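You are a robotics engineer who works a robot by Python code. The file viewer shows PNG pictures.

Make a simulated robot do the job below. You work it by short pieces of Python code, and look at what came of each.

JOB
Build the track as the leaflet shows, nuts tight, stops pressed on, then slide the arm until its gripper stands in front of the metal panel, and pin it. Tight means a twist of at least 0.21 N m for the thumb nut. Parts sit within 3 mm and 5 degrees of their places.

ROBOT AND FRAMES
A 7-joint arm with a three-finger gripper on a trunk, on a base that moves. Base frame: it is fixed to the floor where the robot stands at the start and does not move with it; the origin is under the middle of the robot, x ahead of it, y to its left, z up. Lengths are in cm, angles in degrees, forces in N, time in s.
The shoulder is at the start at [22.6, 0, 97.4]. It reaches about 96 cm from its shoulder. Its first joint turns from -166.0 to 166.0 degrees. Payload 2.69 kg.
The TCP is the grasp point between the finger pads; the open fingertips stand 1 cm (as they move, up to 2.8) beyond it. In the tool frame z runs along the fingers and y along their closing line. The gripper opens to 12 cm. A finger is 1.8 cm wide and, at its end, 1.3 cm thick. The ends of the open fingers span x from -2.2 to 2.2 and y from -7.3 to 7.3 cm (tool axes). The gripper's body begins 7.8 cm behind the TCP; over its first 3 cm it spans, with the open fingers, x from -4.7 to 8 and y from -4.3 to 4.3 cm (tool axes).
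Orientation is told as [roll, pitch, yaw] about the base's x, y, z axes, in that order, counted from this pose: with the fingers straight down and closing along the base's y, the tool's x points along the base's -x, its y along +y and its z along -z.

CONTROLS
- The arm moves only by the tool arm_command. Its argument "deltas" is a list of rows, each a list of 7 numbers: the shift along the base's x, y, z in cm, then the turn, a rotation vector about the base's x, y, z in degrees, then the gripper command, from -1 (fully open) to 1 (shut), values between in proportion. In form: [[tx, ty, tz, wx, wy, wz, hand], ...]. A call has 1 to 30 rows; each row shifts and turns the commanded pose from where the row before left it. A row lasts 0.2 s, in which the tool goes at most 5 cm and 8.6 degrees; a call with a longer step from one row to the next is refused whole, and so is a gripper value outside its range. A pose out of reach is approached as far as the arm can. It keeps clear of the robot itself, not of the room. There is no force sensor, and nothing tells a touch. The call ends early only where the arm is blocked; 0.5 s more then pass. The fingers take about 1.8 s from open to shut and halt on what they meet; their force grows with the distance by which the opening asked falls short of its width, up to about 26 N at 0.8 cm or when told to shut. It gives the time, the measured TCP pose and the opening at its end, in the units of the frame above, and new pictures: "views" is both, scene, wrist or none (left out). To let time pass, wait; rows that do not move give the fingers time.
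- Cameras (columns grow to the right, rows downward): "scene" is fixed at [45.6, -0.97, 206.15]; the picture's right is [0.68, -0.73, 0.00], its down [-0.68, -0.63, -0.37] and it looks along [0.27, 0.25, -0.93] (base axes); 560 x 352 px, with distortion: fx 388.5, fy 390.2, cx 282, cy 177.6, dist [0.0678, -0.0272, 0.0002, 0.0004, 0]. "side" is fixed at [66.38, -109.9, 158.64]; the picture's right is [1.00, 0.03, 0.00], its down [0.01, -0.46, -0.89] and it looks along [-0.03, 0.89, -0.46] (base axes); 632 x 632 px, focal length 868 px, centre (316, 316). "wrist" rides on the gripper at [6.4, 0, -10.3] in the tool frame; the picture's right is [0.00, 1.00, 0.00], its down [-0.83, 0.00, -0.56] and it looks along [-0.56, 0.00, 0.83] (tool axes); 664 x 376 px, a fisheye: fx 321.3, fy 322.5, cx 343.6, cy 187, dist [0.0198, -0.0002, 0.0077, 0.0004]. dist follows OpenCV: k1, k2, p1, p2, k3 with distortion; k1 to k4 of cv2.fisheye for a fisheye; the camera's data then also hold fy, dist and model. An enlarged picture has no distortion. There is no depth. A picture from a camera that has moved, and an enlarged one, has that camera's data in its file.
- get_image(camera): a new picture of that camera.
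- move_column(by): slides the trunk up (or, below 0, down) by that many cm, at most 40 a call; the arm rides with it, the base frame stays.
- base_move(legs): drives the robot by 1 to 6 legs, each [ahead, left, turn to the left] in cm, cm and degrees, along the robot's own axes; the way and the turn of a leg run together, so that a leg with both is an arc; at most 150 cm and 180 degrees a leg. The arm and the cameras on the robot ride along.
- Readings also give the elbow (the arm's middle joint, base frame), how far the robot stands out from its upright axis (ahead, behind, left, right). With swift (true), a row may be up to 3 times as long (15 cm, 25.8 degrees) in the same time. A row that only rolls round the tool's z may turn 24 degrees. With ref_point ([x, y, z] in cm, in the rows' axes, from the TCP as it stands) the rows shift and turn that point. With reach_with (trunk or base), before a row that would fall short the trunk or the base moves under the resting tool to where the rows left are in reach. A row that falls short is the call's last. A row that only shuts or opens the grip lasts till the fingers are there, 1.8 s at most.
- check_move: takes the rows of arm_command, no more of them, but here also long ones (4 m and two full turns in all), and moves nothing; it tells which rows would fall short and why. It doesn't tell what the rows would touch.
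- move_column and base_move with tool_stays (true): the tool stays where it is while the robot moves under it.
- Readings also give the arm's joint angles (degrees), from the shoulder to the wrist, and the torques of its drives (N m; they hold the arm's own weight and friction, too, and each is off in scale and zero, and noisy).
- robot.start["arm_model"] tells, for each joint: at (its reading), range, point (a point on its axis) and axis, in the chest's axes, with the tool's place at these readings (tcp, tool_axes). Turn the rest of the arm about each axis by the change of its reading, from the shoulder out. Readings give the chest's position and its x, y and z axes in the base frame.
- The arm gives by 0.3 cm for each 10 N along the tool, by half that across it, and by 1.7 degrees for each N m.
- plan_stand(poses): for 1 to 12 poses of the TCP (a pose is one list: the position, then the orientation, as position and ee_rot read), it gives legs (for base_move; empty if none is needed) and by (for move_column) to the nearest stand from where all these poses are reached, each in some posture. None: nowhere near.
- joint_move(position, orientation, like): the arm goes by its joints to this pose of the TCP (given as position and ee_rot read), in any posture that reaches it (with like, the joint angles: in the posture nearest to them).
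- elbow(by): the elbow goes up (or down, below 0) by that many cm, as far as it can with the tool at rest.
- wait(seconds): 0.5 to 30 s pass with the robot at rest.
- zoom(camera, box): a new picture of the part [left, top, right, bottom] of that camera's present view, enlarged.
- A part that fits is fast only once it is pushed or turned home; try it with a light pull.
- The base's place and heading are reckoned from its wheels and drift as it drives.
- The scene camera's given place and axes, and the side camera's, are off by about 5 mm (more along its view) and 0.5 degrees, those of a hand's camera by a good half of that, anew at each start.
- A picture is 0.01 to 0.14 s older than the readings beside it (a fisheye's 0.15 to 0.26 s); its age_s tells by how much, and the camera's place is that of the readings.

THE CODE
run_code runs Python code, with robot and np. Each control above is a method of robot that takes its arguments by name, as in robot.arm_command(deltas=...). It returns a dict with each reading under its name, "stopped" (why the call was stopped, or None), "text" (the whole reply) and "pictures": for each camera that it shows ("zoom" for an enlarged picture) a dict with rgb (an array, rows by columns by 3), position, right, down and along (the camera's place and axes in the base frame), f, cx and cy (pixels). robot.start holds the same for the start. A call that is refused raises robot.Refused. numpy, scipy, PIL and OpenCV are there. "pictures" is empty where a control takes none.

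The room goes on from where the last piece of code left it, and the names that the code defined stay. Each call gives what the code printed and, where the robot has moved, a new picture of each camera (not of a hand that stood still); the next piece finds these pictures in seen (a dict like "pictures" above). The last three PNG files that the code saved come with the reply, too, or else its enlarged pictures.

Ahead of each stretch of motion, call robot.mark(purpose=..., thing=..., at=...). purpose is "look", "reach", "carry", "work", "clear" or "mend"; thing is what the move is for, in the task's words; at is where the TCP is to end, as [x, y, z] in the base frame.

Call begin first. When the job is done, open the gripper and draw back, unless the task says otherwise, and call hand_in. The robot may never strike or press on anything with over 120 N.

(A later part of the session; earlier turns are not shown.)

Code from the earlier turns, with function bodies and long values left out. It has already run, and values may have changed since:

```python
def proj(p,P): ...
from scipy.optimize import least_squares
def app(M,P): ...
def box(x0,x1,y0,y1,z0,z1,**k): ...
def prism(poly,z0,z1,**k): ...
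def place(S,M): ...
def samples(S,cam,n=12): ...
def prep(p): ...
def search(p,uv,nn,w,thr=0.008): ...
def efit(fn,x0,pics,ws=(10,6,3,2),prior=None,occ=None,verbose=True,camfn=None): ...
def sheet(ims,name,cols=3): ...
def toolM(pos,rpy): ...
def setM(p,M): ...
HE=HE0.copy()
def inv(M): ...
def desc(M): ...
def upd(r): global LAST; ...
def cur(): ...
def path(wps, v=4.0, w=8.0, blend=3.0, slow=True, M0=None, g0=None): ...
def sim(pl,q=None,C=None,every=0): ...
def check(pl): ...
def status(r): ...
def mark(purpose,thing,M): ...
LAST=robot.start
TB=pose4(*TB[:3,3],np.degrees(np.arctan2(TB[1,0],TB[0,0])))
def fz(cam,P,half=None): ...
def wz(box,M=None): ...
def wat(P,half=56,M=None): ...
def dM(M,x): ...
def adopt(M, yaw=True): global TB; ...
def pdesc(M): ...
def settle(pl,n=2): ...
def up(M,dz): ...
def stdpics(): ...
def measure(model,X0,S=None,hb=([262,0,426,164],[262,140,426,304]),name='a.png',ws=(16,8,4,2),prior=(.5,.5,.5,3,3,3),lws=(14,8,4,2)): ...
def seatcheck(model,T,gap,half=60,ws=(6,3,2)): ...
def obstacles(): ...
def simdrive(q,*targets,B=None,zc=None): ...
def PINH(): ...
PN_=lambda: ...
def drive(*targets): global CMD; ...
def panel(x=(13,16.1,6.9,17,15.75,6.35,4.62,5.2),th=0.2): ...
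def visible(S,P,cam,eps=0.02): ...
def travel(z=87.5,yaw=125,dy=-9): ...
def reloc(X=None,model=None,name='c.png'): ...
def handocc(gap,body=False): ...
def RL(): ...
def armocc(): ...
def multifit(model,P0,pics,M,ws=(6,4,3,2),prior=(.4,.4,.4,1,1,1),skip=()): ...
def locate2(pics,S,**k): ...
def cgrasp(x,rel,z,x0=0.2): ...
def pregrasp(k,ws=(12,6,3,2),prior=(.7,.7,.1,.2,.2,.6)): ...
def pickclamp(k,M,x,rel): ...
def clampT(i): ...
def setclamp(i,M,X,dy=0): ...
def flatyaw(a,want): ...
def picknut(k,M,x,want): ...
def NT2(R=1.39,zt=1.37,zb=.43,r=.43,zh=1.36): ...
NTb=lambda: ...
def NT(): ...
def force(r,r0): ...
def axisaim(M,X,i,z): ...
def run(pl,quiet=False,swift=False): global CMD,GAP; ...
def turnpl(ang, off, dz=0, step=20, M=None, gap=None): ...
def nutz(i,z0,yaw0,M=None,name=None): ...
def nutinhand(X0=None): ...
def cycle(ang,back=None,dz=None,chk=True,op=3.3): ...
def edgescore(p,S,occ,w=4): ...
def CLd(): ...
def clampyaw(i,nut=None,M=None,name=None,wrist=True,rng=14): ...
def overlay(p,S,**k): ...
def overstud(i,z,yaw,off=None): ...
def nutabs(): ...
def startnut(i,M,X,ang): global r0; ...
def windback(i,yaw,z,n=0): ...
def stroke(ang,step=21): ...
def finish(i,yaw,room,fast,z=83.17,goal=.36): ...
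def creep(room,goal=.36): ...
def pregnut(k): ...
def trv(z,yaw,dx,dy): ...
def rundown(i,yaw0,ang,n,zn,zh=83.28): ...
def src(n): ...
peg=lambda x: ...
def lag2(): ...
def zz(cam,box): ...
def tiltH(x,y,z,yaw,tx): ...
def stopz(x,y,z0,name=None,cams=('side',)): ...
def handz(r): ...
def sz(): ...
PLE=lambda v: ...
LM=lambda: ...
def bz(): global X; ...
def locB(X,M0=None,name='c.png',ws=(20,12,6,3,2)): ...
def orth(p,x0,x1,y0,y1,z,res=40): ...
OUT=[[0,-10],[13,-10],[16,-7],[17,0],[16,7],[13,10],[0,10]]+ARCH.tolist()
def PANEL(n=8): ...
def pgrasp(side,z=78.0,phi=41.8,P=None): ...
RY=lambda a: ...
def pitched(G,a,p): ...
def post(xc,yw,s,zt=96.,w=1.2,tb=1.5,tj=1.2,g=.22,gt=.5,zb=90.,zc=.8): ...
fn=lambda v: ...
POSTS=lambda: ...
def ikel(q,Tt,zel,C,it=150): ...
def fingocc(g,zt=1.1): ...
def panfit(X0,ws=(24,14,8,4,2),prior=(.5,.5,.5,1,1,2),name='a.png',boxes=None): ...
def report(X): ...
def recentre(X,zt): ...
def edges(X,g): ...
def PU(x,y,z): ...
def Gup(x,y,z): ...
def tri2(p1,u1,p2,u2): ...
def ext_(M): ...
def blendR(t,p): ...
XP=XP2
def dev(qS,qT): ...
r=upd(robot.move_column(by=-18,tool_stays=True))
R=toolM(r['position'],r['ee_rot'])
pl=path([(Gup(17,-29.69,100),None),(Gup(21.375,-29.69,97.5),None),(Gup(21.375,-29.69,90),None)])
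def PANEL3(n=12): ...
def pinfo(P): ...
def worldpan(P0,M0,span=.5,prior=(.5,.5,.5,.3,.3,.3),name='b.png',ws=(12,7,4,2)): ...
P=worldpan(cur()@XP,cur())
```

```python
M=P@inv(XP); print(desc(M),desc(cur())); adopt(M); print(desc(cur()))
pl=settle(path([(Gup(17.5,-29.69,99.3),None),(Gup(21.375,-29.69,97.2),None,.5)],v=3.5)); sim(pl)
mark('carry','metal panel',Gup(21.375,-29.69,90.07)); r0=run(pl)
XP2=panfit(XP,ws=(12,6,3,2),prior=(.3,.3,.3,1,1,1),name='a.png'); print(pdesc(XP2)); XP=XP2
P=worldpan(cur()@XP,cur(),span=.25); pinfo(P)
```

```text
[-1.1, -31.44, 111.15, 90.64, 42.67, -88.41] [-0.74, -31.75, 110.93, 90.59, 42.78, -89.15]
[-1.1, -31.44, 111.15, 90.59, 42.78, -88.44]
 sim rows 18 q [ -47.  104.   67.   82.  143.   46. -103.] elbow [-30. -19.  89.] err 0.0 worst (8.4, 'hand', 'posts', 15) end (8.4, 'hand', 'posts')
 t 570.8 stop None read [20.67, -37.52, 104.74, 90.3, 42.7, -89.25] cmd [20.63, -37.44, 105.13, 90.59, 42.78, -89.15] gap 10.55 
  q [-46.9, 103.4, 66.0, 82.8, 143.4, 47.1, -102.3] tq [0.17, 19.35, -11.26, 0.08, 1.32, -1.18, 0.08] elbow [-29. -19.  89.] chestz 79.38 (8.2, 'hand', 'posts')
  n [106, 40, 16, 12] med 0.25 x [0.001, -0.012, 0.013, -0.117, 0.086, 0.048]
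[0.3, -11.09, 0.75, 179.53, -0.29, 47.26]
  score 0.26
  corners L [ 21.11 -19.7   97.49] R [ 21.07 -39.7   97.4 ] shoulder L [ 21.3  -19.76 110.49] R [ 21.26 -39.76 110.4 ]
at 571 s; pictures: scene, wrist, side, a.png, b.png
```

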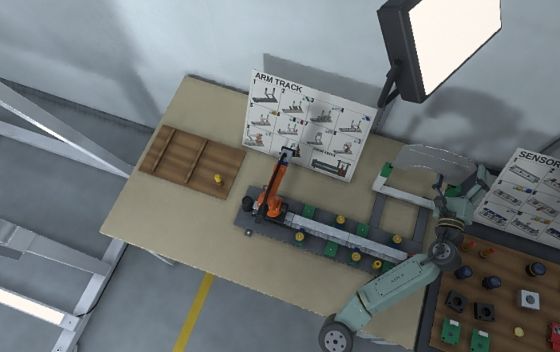

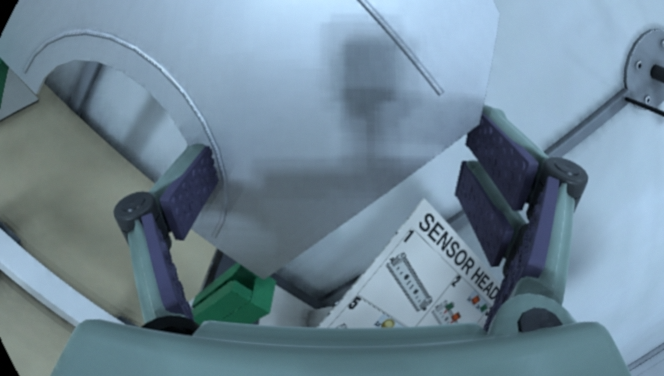

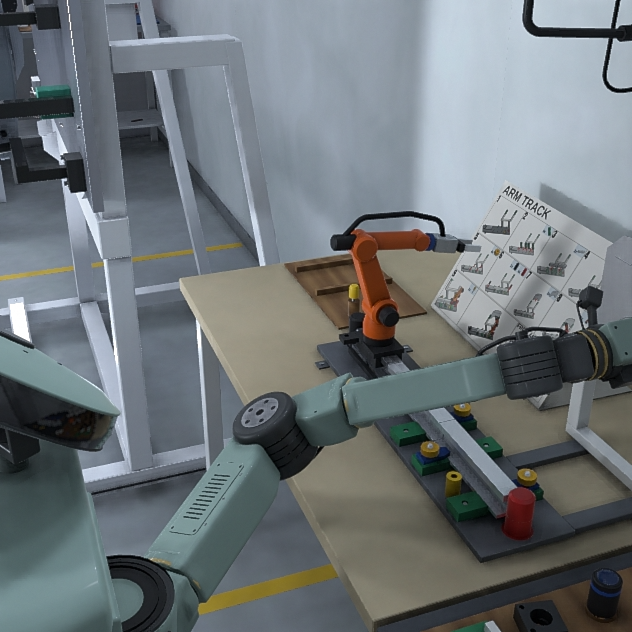

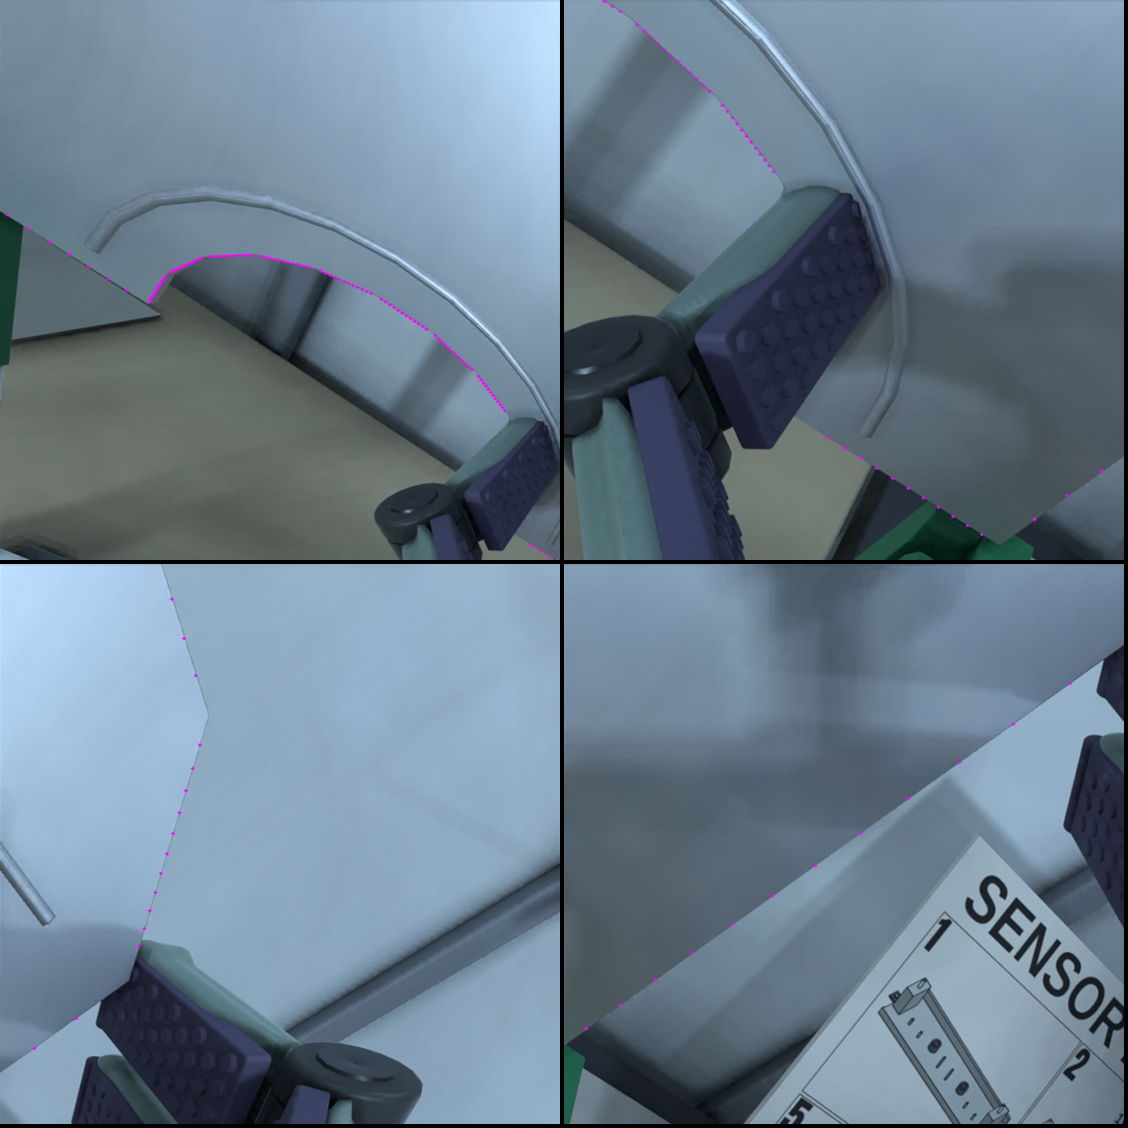

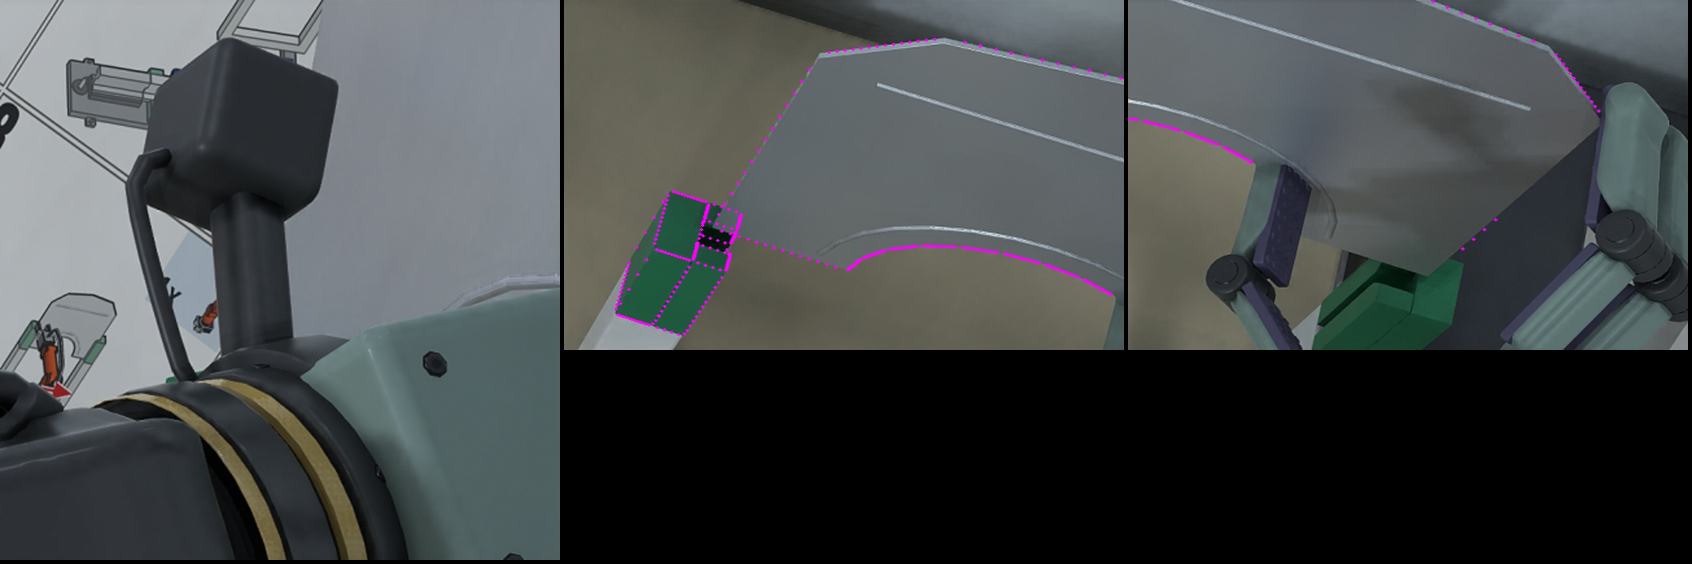

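```python
def joint(M0,ws=(30,16,8,4,2),prior=(.5,.5,.5,.4,.4,.4),name='a.png'):
    P0=M0@XP; M=M0.copy()
    sc=[fz('scene',app(P0,[4,8,0]),22),fz('scene',app(P0,[3,-6,0]),22),fz('scene',app(P0,[13,0,0]),32)]
    wr=[setM(wat([21.5,-39.3,95.2],55,M0),HE),setM(wz([0,20,110,130]),HE)]
    hocc=fingocc(LAST['finger_gap'],1.9)+[box(-1.2,1.2,-7.2,-4.5,-8,-2,occ=1)]
    big=[box(-5,9,-5,5,-30,-7,occ=1),box(-2.4,2.4,4.5,7.2,-8,2,occ=1)]
    panocc=[dict(prism([[0,-10],[13,-10],[16,-7],[17,0],[16,7],[13,10],[0,10]],-.2,0),occ=1)]
    panocc=[dict(box(0,13,5.2,10,-.2,0),occ=1),dict(box(0,13,-10,-5.2,-.2,0),occ=1),dict(box(4.6,13,-5.2,5.2,-.2,0),occ=1)]
    PS=[prism(OUT[:1]+[[12.9,-10]],-.2,0)] if False else PANEL(14)
    for w in ws:
        D=[]
        for p in sc:
            S=place(PS,M@XP); oc=place(hocc+big,M)+[dict(s,occ=1) for s in POSTS()]; Pp,T=samples(S,p['position']); v=visible(oc,Pp,p['position']); v&=app(inv(M@XP),Pp)[:,0]<12.9
            D.append((p,app(inv(M),Pp[v]),T[v]@M[:3,:3],0))
        for p in wr:
            S=place(POSTS(),inv(M)); oc=hocc+place(panocc,XP); Pp,T=samples(S,p['position']); v=visible(S+oc,Pp,p['position'])
            D.append((p,app(M,Pp[v]),T[v]@M[:3,:3].T,1))
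        E=[]
        for p,Q,T,k in D:
            if len(Q)==0: E.append((p,Q,None,None,k)); continue
            A=inv(M) if k else M; W=app(A,Q); uv=proj(p,W); t=proj(p,W+T@A[:3,:3].T*.01)-uv; t/=np.linalg.norm(t,axis=1)[:,None]+1e-12; n=np.stack([-t[:,1],t[:,0]],1)
            h,wd=p['rgb'].shape[:2]; ins=(uv[:,0]>4)&(uv[:,0]<wd-4)&(uv[:,1]>4)&(uv[:,1]<h-4)
            if ins.sum()==0: E.append((p,Q[:0],None,None,k)); continue
            prep(p); off,ok=search(p,uv[ins],n[ins],w); E.append((p,Q[ins][ok],(uv[ins]+n[ins]*off[:,None])[ok],n[ins][ok],k))
        def f(x):
            Mx=dM(M0,x); o=[((proj(p,app(inv(Mx) if k else Mx,Q))-u)*n).sum(1) for p,Q,u,n,k in E if len(Q)]
            return np.r_[np.concatenate(o),x/np.array(prior)*1.5]
        x=least_squares(f,np.zeros(6) if w==ws[0] else x,loss='soft_l1',f_scale=max(.7,w/6)).x; M=dM(M0,x)
    print('  n',[len(e[1]) for e in E],'med',np.median(np.abs(f(x)[:-6])).round(2),x.round(2))
    if name: sheet([overlay(p,place(PS,M@XP)+POSTS(),crop=False,size=560) for p in sc[:2]]+[overlay(p,place(POSTS(),inv(M))+place(PS,XP),crop=False,size=560) for p in wr],name,2)
    return M
M=joint(cur()); pinfo(M@XP)
M2=joint(P@inv(XP),name='b.png'); pinfo(M2@XP)
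```

```text
n [25, 36, 56, 119, 81] med 0.68 [ 0.93 -0.33 -0.37  1.3   5.14  0.36]
  corners L [ 21.61 -19.84  97.2 ] R [ 21.71 -39.83  96.72] shoulder L [ 22.74 -20.14 110.14] R [ 22.84 -40.13 109.67]
  n [31, 31, 56, 118, 57] med 0.68 [ 1.18 -0.29 -0.58  1.17  4.2   0.46]
  corners L [ 21.58 -19.83  97.25] R [ 21.68 -39.82  96.75] shoulder L [ 22.72 -20.15 110.2 ] R [ 22.82 -40.14 109.7 ]
at 571 s; pictures: a.png, b.png
```

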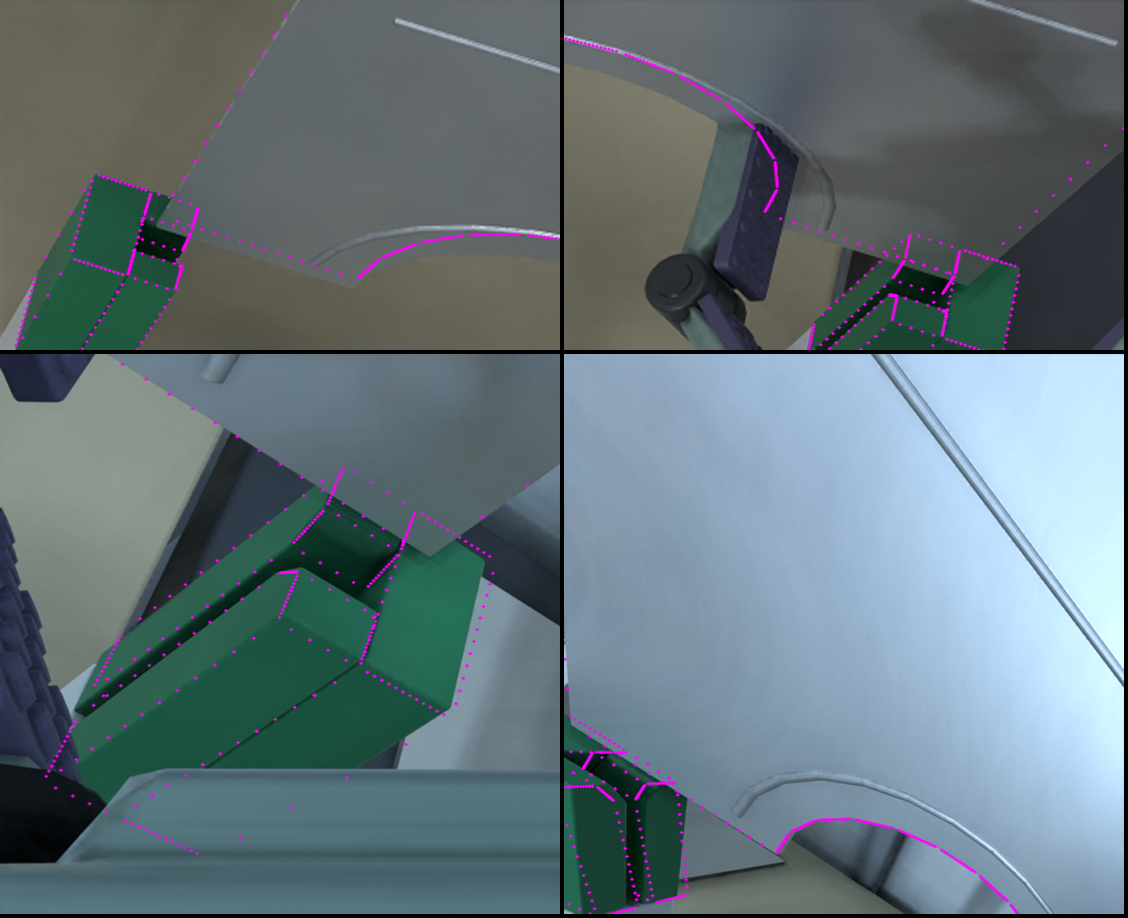

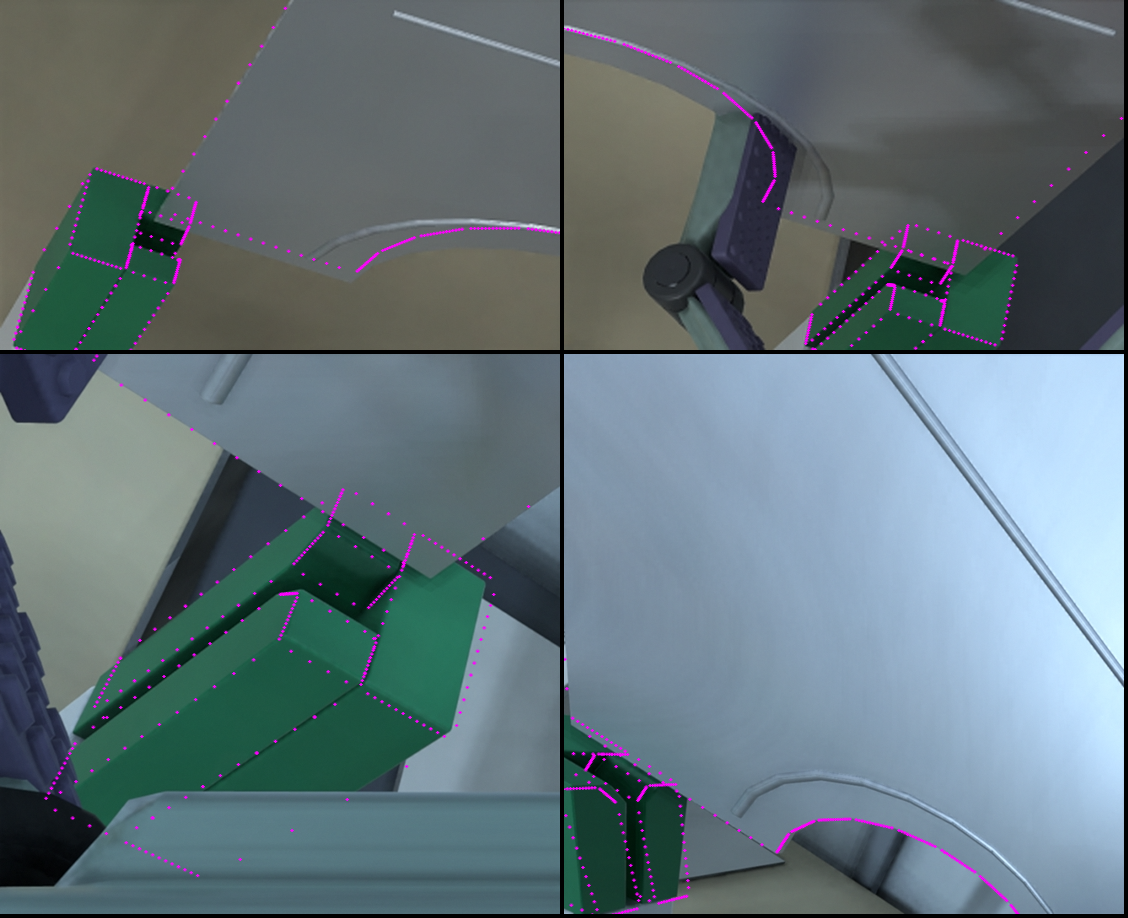

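```python
M0=cur(); P0=M0@XP
s1=fz('scene',app(P0,[4,8,0]),22); s2=fz('scene',app(P0,[3,-6,0]),22); w1=setM(wat([21.5,-39.3,95.2],55,M0),HE); k=664/560
Wp=np.array([[20.985,-38.6,96.04],[20.29,-38.6,96.04],[20.29,-39.77,96.04],[20.985,-39.77,96.04],[20.29,-41.19,96.04],[22.65,-41.19,96.04]]); Wu=np.array([(301,214),(281,264),(360,309),(377,260),(448,356),(485,209)])*k
def f(x):
    Mx=dM(M0,x); Px=Mx@XP
    return np.r_[(proj(w1,app(inv(Mx),Wp))-Wu).ravel()/3,(proj(s1,app(Px,np.array([[0,10,0],[0,5.2,0.]])))-np.array([(157,226),(353,287)])).ravel(),(proj(s2,app(Px,np.array([[0,-10,0.]])))-np.array([(404,285)])).ravel(),x/np.array([.5,.5,.5,.3,.3,.3])]
s=least_squares(f,np.zeros(6)); print(s.x.round(2),s.fun.round(1)); M1=dM(M0,s.x); pinfo(M1@XP)
M=joint(M1,ws=(5,3,2),prior=(.2,.2,.2,.2,.2,.2)); pinfo(M@XP); print(desc(M),desc(cur()))
```

```text
[ 0.02 -0.18 -0.3   0.21 -0.09  0.23] [-1.4 -0.7 -0.6 -1.8 -0.2 -1.4 -1.2 -0.9  0.9  0.6 -0.1 -0.5 -1.  -0.7 -0.4 -0.1 -1.  -2.4  0.  -0.4 -0.6  0.7 -0.3  0.8]
  corners L [ 21.45 -19.83  96.96] R [ 21.53 -39.83  96.87] shoulder L [ 21.4  -19.89 109.96] R [ 21.47 -39.89 109.87]
  n [94, 39, 102, 151, 54] med 0.44 [ 0.02  0.05 -0.02 -0.15  0.23  0.11]
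  corners L [ 21.41 -19.8   96.9 ] R [ 21.52 -39.8   96.86] shoulder L [ 21.41 -19.83 109.9 ] R [ 21.52 -39.83 109.86]
[20.68, -37.57, 104.81, 90.4, 42.84, -88.94] [20.63, -37.44, 105.13, 90.59, 42.78, -89.15]
at 571 s; pictures: a.png
```

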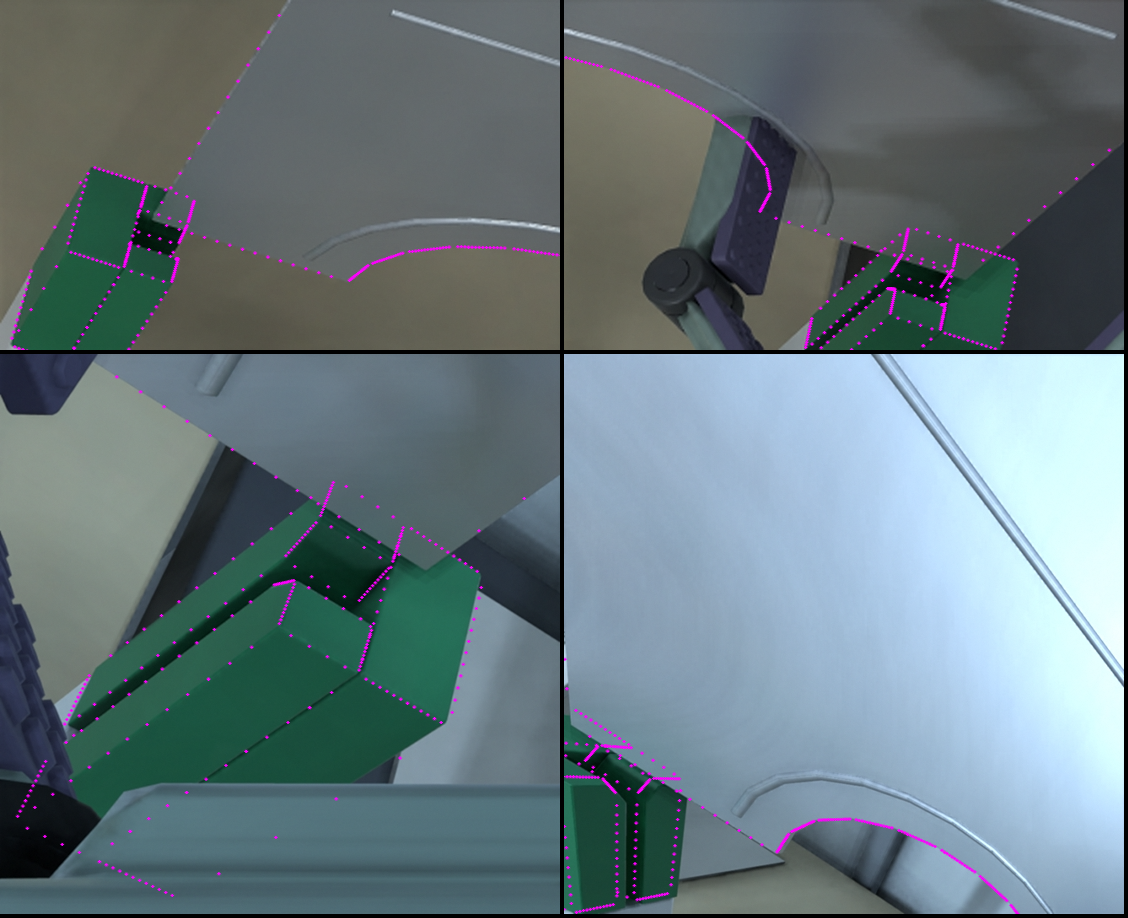

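```python
def corr(M,P_t):
    # command that takes the measured panel pose to the wanted one
    return (P_t@inv(M@XP))@cur()
G=corr(M,PU(21.375,-29.69,96.25)); Mexp=PU(21.375,-29.69,96.25)@inv(XP); print(desc(G))
r0=run(settle(path([(G,None,.2)])),True); print(r0['joint angles'])
M=joint(Mexp,ws=(8,5,3,2),prior=(.2,.2,.2,.2,.2,.2)); pinfo(M@XP)
a=fz('scene',[21.5,-19.8,96],8); b=fz('scene',[21.5,-39.6,96],8); c=wat([21.5,-39.6,96],28,M); sheet([a['rgb'],b['rgb'],c['rgb']],'b.png',3)
```

```text
[20.6, -37.31, 104.52, 90.58, 42.68, -89.48]
[-47.7, 103.2, 66.6, 83.4, 143.2, 46.1, -103.0]
  n [94, 47, 108, 159, 124] med 0.34 [-0.09  0.1   0.28 -0.07  0.16 -0.32]
  corners L [ 21.46 -19.61  96.5 ] R [ 21.35 -39.61  96.53] shoulder L [ 21.5  -19.59 109.5 ] R [ 21.39 -39.59 109.53]
at 572 s; pictures: scene, wrist, side, a.png, b.png
```

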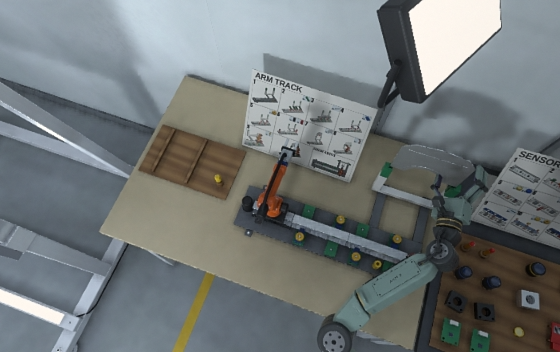

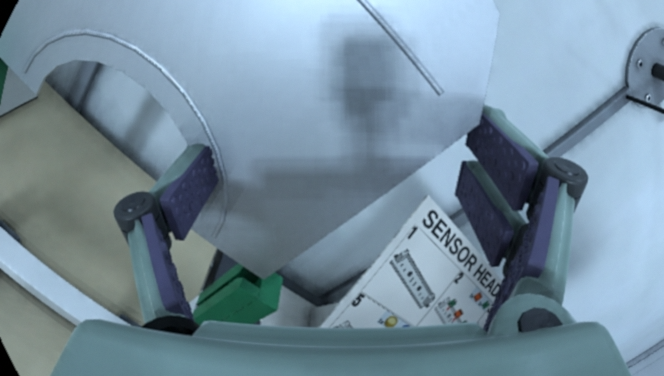

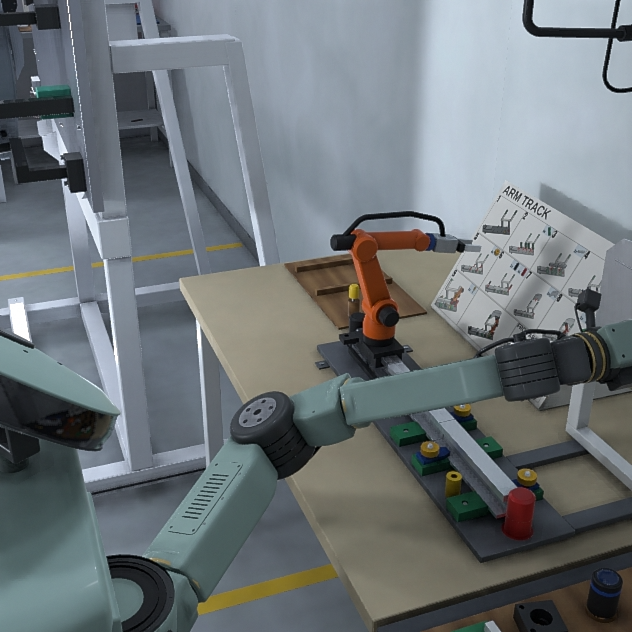

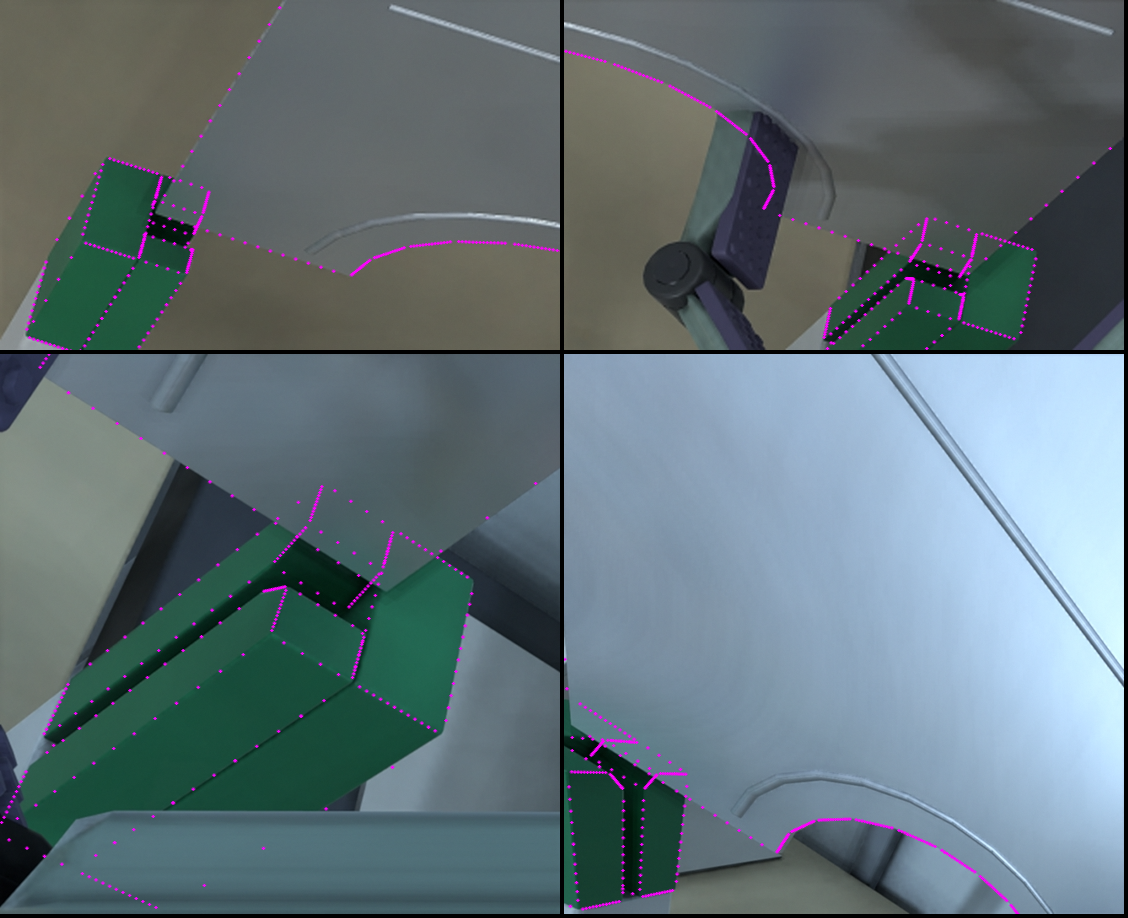

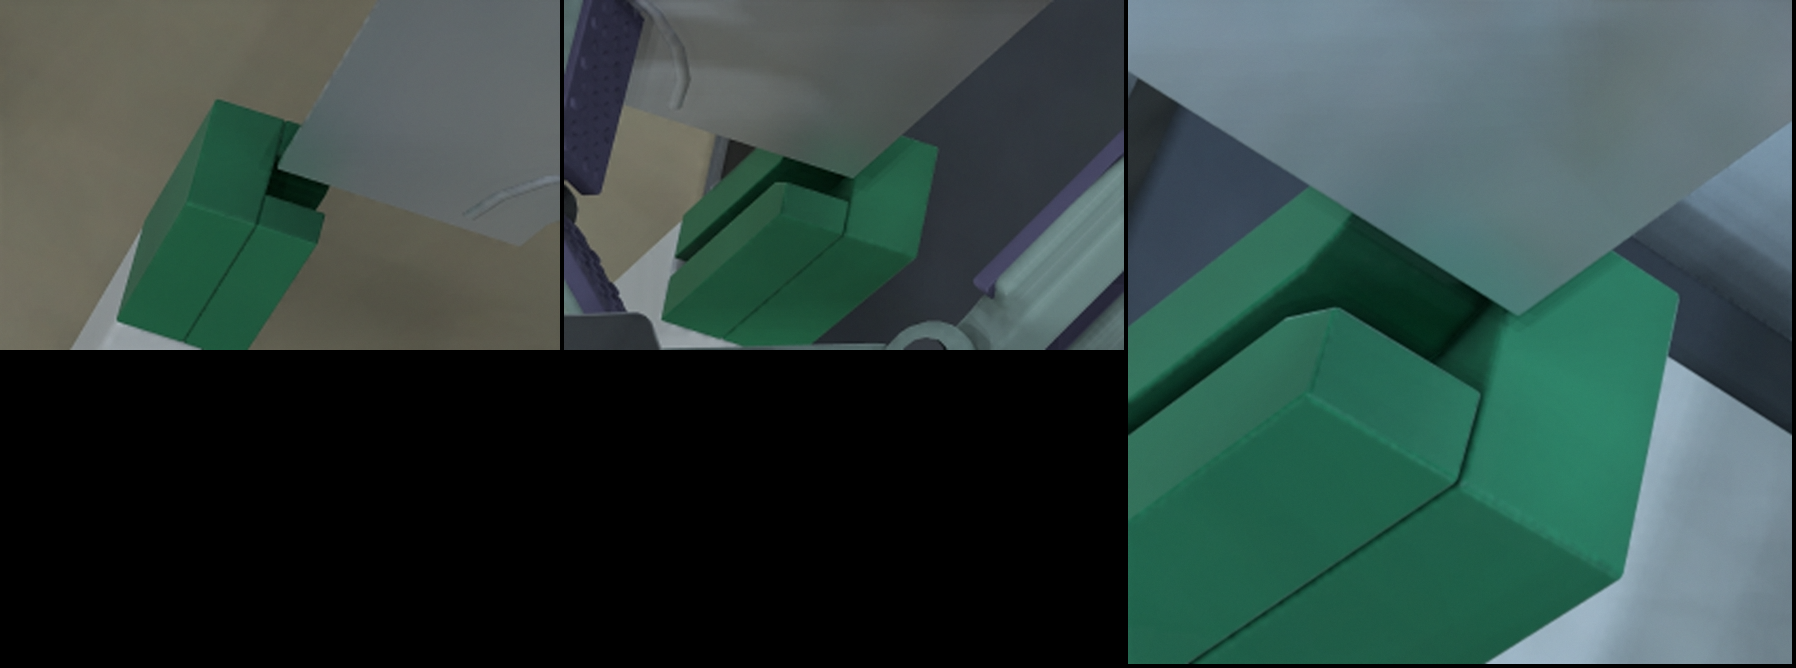

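```python
G=corr(M,PU(21.365,-29.675,96.15)); Mexp=PU(21.365,-29.675,96.15)@inv(XP); print(desc(G))
r=run(settle(path([(G,None,.12),(up(G,-.45),None,.1)],blend=.1)),True); print(force(r,r0),r['joint angles'],desc(TB@toolM(r['position'],r['ee_rot'])),desc(TB@toolM(r0['position'],r0['ee_rot'])))
XP2=panfit(XP,ws=(12,6,3,2),prior=(.3,.3,.3,1,1,1),name=None); print(pdesc(XP2)); XP=XP2
M=joint(up(Mexp,-.45),ws=(10,6,3,2),prior=(.2,.2,.2,.2,.2,.2)); pinfo(M@XP)
a=fz('scene',[21.5,-19.8,96],8); b=fz('scene',[21.5,-39.6,96],8); c=wat([21.5,-39.6,96],28,M); sheet([a['rgb'],b['rgb'],c['rgb']],'b.png',3)
```

```text
[20.68, -37.39, 104.14, 90.81, 42.74, -89.0]
[0.7 0.2 0.1] [-47.5, 101.9, 66.8, 84.5, 145.9, 46.7, -104.5] [20.74, -37.54, 103.28, 90.8, 42.4, -88.85] [20.63, -37.21, 104.1, 90.3, 42.6, -89.75]
  n [106, 40, 16, 12] med 0.27 x [-0.0, 0.002, -0.001, 0.013, 0.003, 0.004]
[0.29, -11.09, 0.75, 179.54, -0.3, 47.27]
  n [95, 51, 112, 143, 83] med 0.32 [ 0.   -0.08 -0.06 -0.09 -0.3   0.24]
  corners L [ 21.43 -19.77  95.61] R [ 21.52 -39.77  95.64] shoulder L [ 21.37 -19.75 108.61] R [ 21.45 -39.75 108.64]
at 574 s; pictures: scene, wrist, side, a.png, b.png
```

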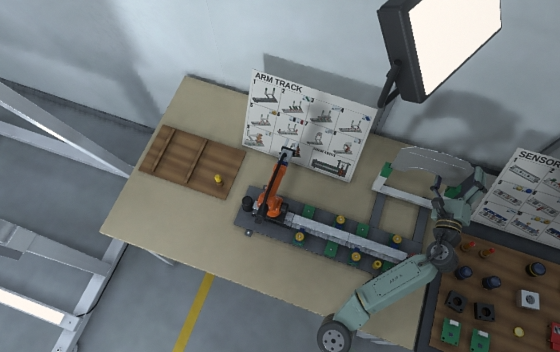

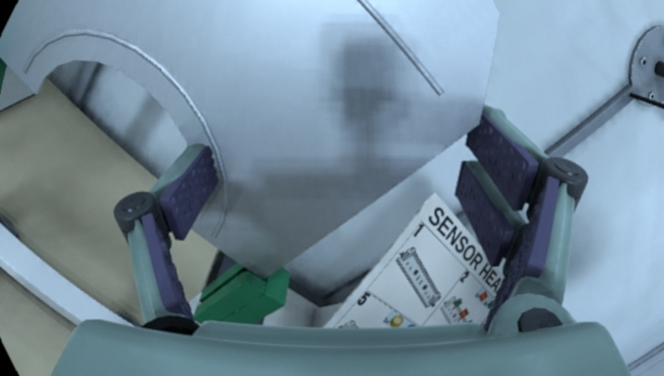

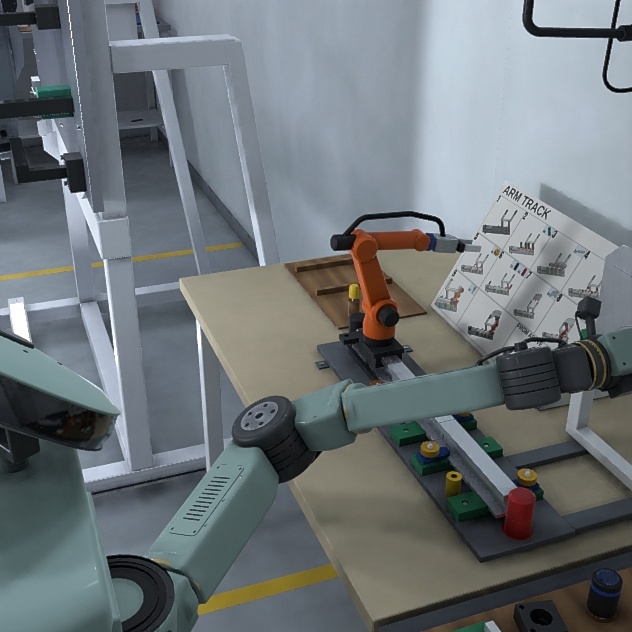

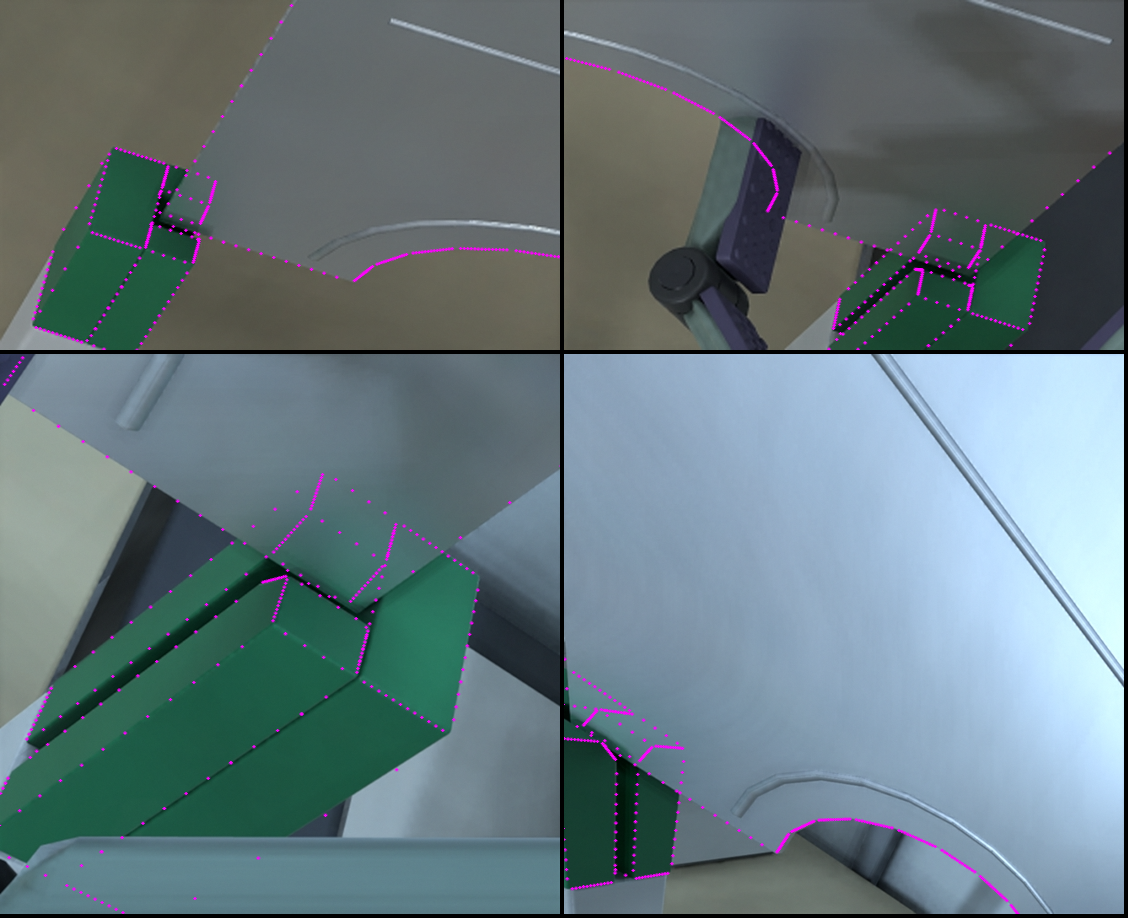

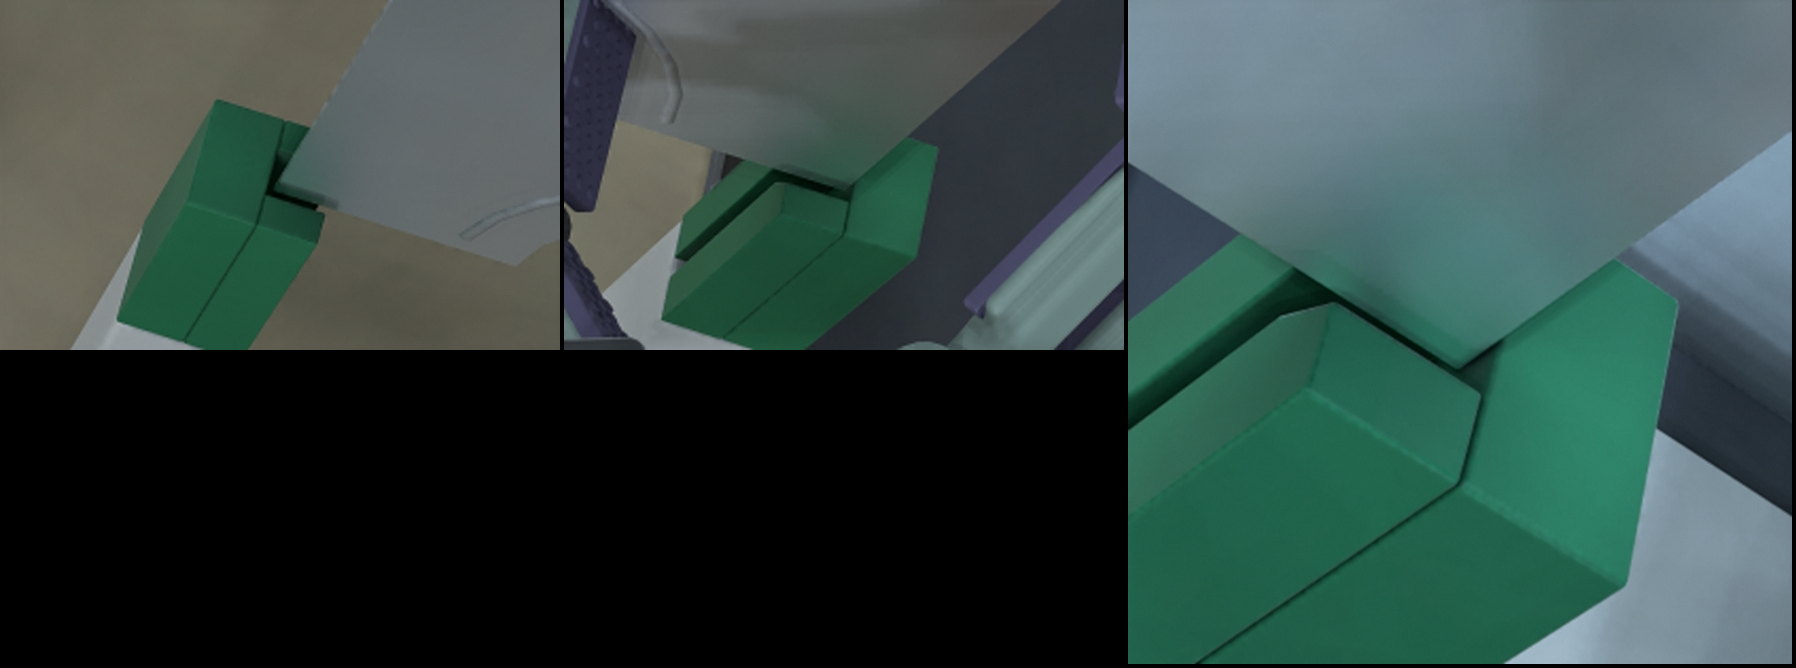

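```python
G=cur().copy(); G[:3,3]+=[0.01,0.05,0]; z0=95.62; Mr=M.copy(); Mr[:3,3]+=[0.01,.05,0]
for zt in(93.0,90.1):
    Gz=up(G,zt-z0); pl=settle(path([(Gz,None,.2)]),1); check(pl); r=run(pl,True); F=force(r,r0); print(zt,F,r['joint angles'],r['finger_gap'],desc(TB@toolM(r['position'],r['ee_rot'])))
    XP2=panfit(XP,ws=(14,8,4,2),prior=(.3,.3,.3,1,1,1),name=None); print(pdesc(XP2)); d_=np.abs(XP2-XP).max(); XP=XP2
    if np.linalg.norm(F)>6 or d_>.15: break
M=joint(up(Mr,zt-z0),ws=(10,6,3,2),prior=(.2,.2,.2,.2,.2,.2)); pinfo(M@XP); status(r)
```

```text
check: every row is in reach
93.0 [ 3.2 -0.1  0.7] [-48.2, 98.7, 67.3, 87.3, 149.7, 46.9, -106.1] 10.55 [20.61, -37.36, 100.64, 90.9, 42.6, -88.75]
  n [106, 37, 16, 10] med 0.29 x [-0.002, 0.0, 0.0, 0.01, 0.046, 0.003]
[0.29, -11.09, 0.75, 179.58, -0.27, 47.27]
 check: every row is in reach
90.1 [3.7 0.5 0.6] [-49.1, 96.0, 68.7, 89.7, 153.1, 46.9, -108.0] 10.55 [20.7, -37.31, 97.7, 90.5, 42.8, -88.85]
  n [107, 37, 16, 7] med 0.33 x [0.003, 0.024, -0.014, 0.189, -0.127, 0.03]
[0.3, -11.07, 0.74, 179.62, -0.5, 47.3]
  n [89, 52, 117, 90, 43] med 0.31 [-0.14  0.15  0.11 -0.28  0.03 -0.62]
  corners L [ 21.47 -19.63  90.14] R [ 21.36 -39.63  90.26] shoulder L [ 21.45 -19.56 103.14] R [ 21.35 -39.56 103.26]
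 t 581.4 stop None read [20.7, -37.31, 97.7, 90.5, 42.8, -88.85] cmd [20.69, -37.34, 98.17, 90.81, 42.74, -89.0] gap 10.55 
  q [-49.1, 96.0, 68.7, 89.7, 153.1, 46.9, -108.0] tq [0.67, 18.89, -11.88, 0.92, 1.38, -1.07, 0.05] elbow [-30. -18.  84.] chestz 79.39 (6.9, 'hand', 'posts')
at 581 s; pictures: scene, wrist, side, a.png
```

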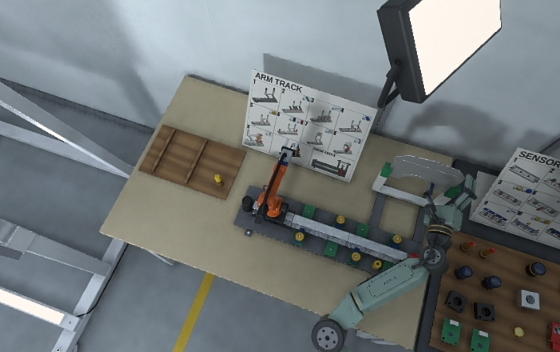

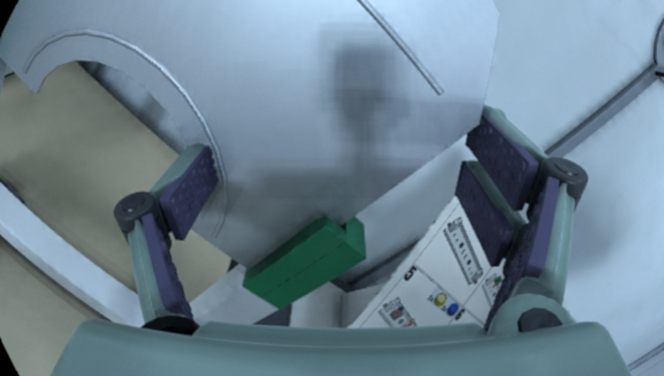

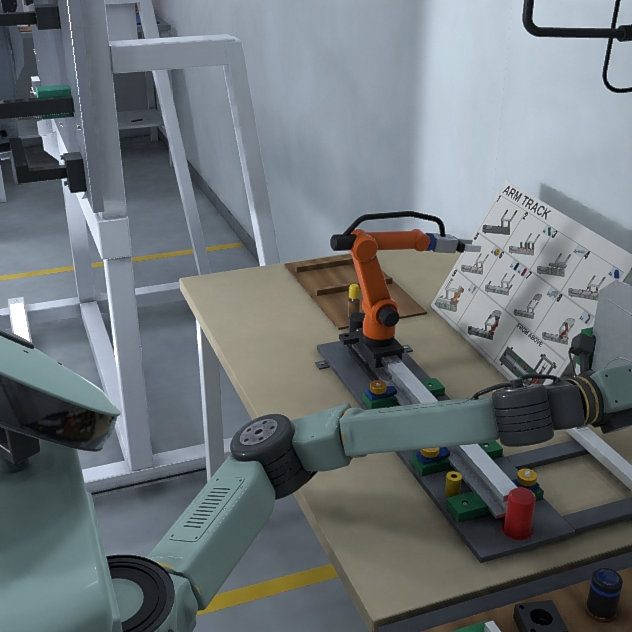

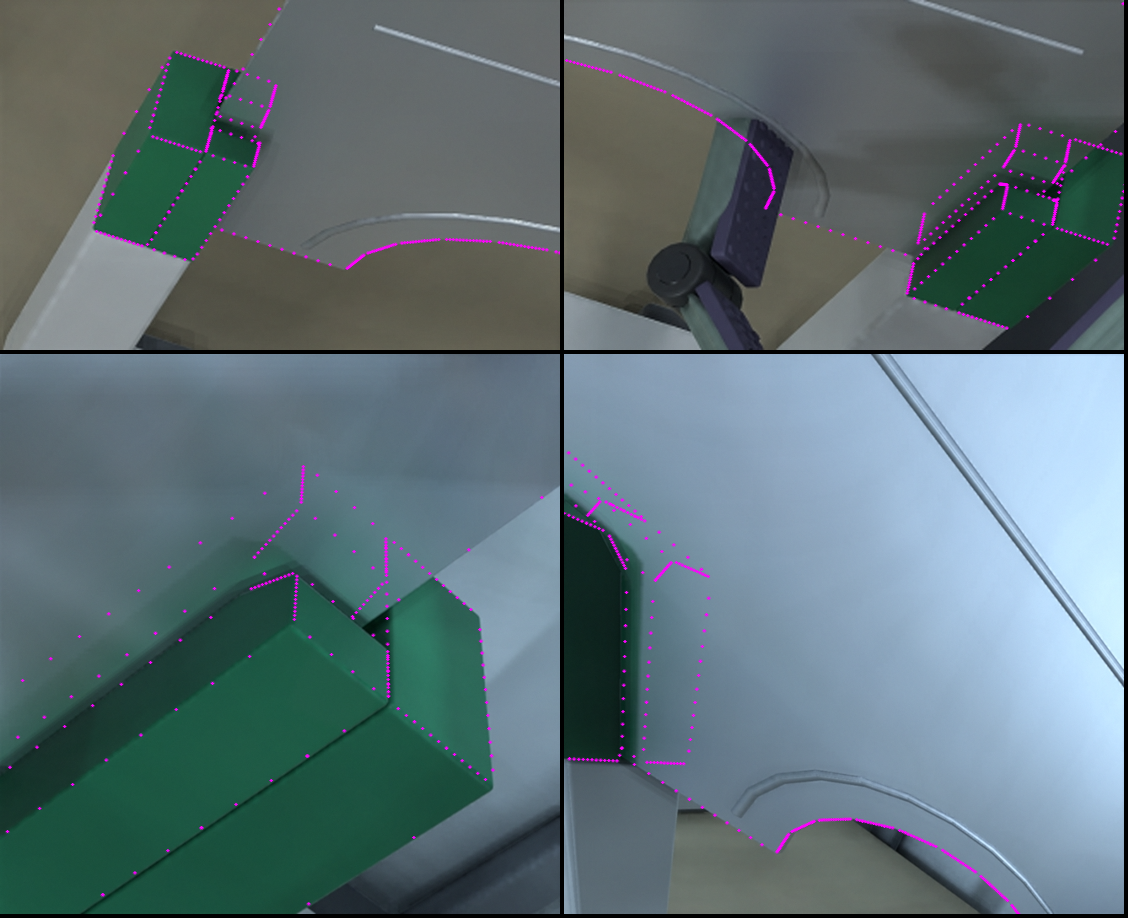

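```python
Gs=up(cur(),-.3); r=run(settle(path([(Gs,None,.1)]),1),True); print(force(r,r0),desc(TB@toolM(r['position'],r['ee_rot'])))
XP2=panfit(XP,ws=(14,8,4,2),prior=(.3,.3,.3,1,1,1),name=None); print(pdesc(XP2)); XP=XP2
M=joint(up(M,-.15),ws=(10,6,3,2),prior=(.2,.2,.2,.2,.2,.2),name=None); pinfo(M@XP)
CA=[fz('side',[-1,11,83.5],42),fz('scene',[-2,11,83],24),fz('side',[2,11,96],85)]
sheet([p['rgb'] for p in CA],'a.png',3)
```

```text
[5.3 0.2 5.9] [20.75, -37.34, 97.66, 90.7, 42.8, -88.95]
  n [107, 36, 16, 7] med 0.34 x [0.0, 0.001, 0.002, -0.008, -0.017, 0.001]
[0.3, -11.07, 0.74, 179.6, -0.5, 47.3]
  n [88, 53, 117, 93, 41] med 0.25 [ 0.05 -0.1  -0.03  0.35 -0.14  0.4 ]
  corners L [ 21.42 -19.67  90.07] R [ 21.44 -39.67  90.07] shoulder L [ 21.37 -19.68 103.07] R [ 21.4  -39.68 103.07]
at 583 s; pictures: scene, wrist, side, a.png
```

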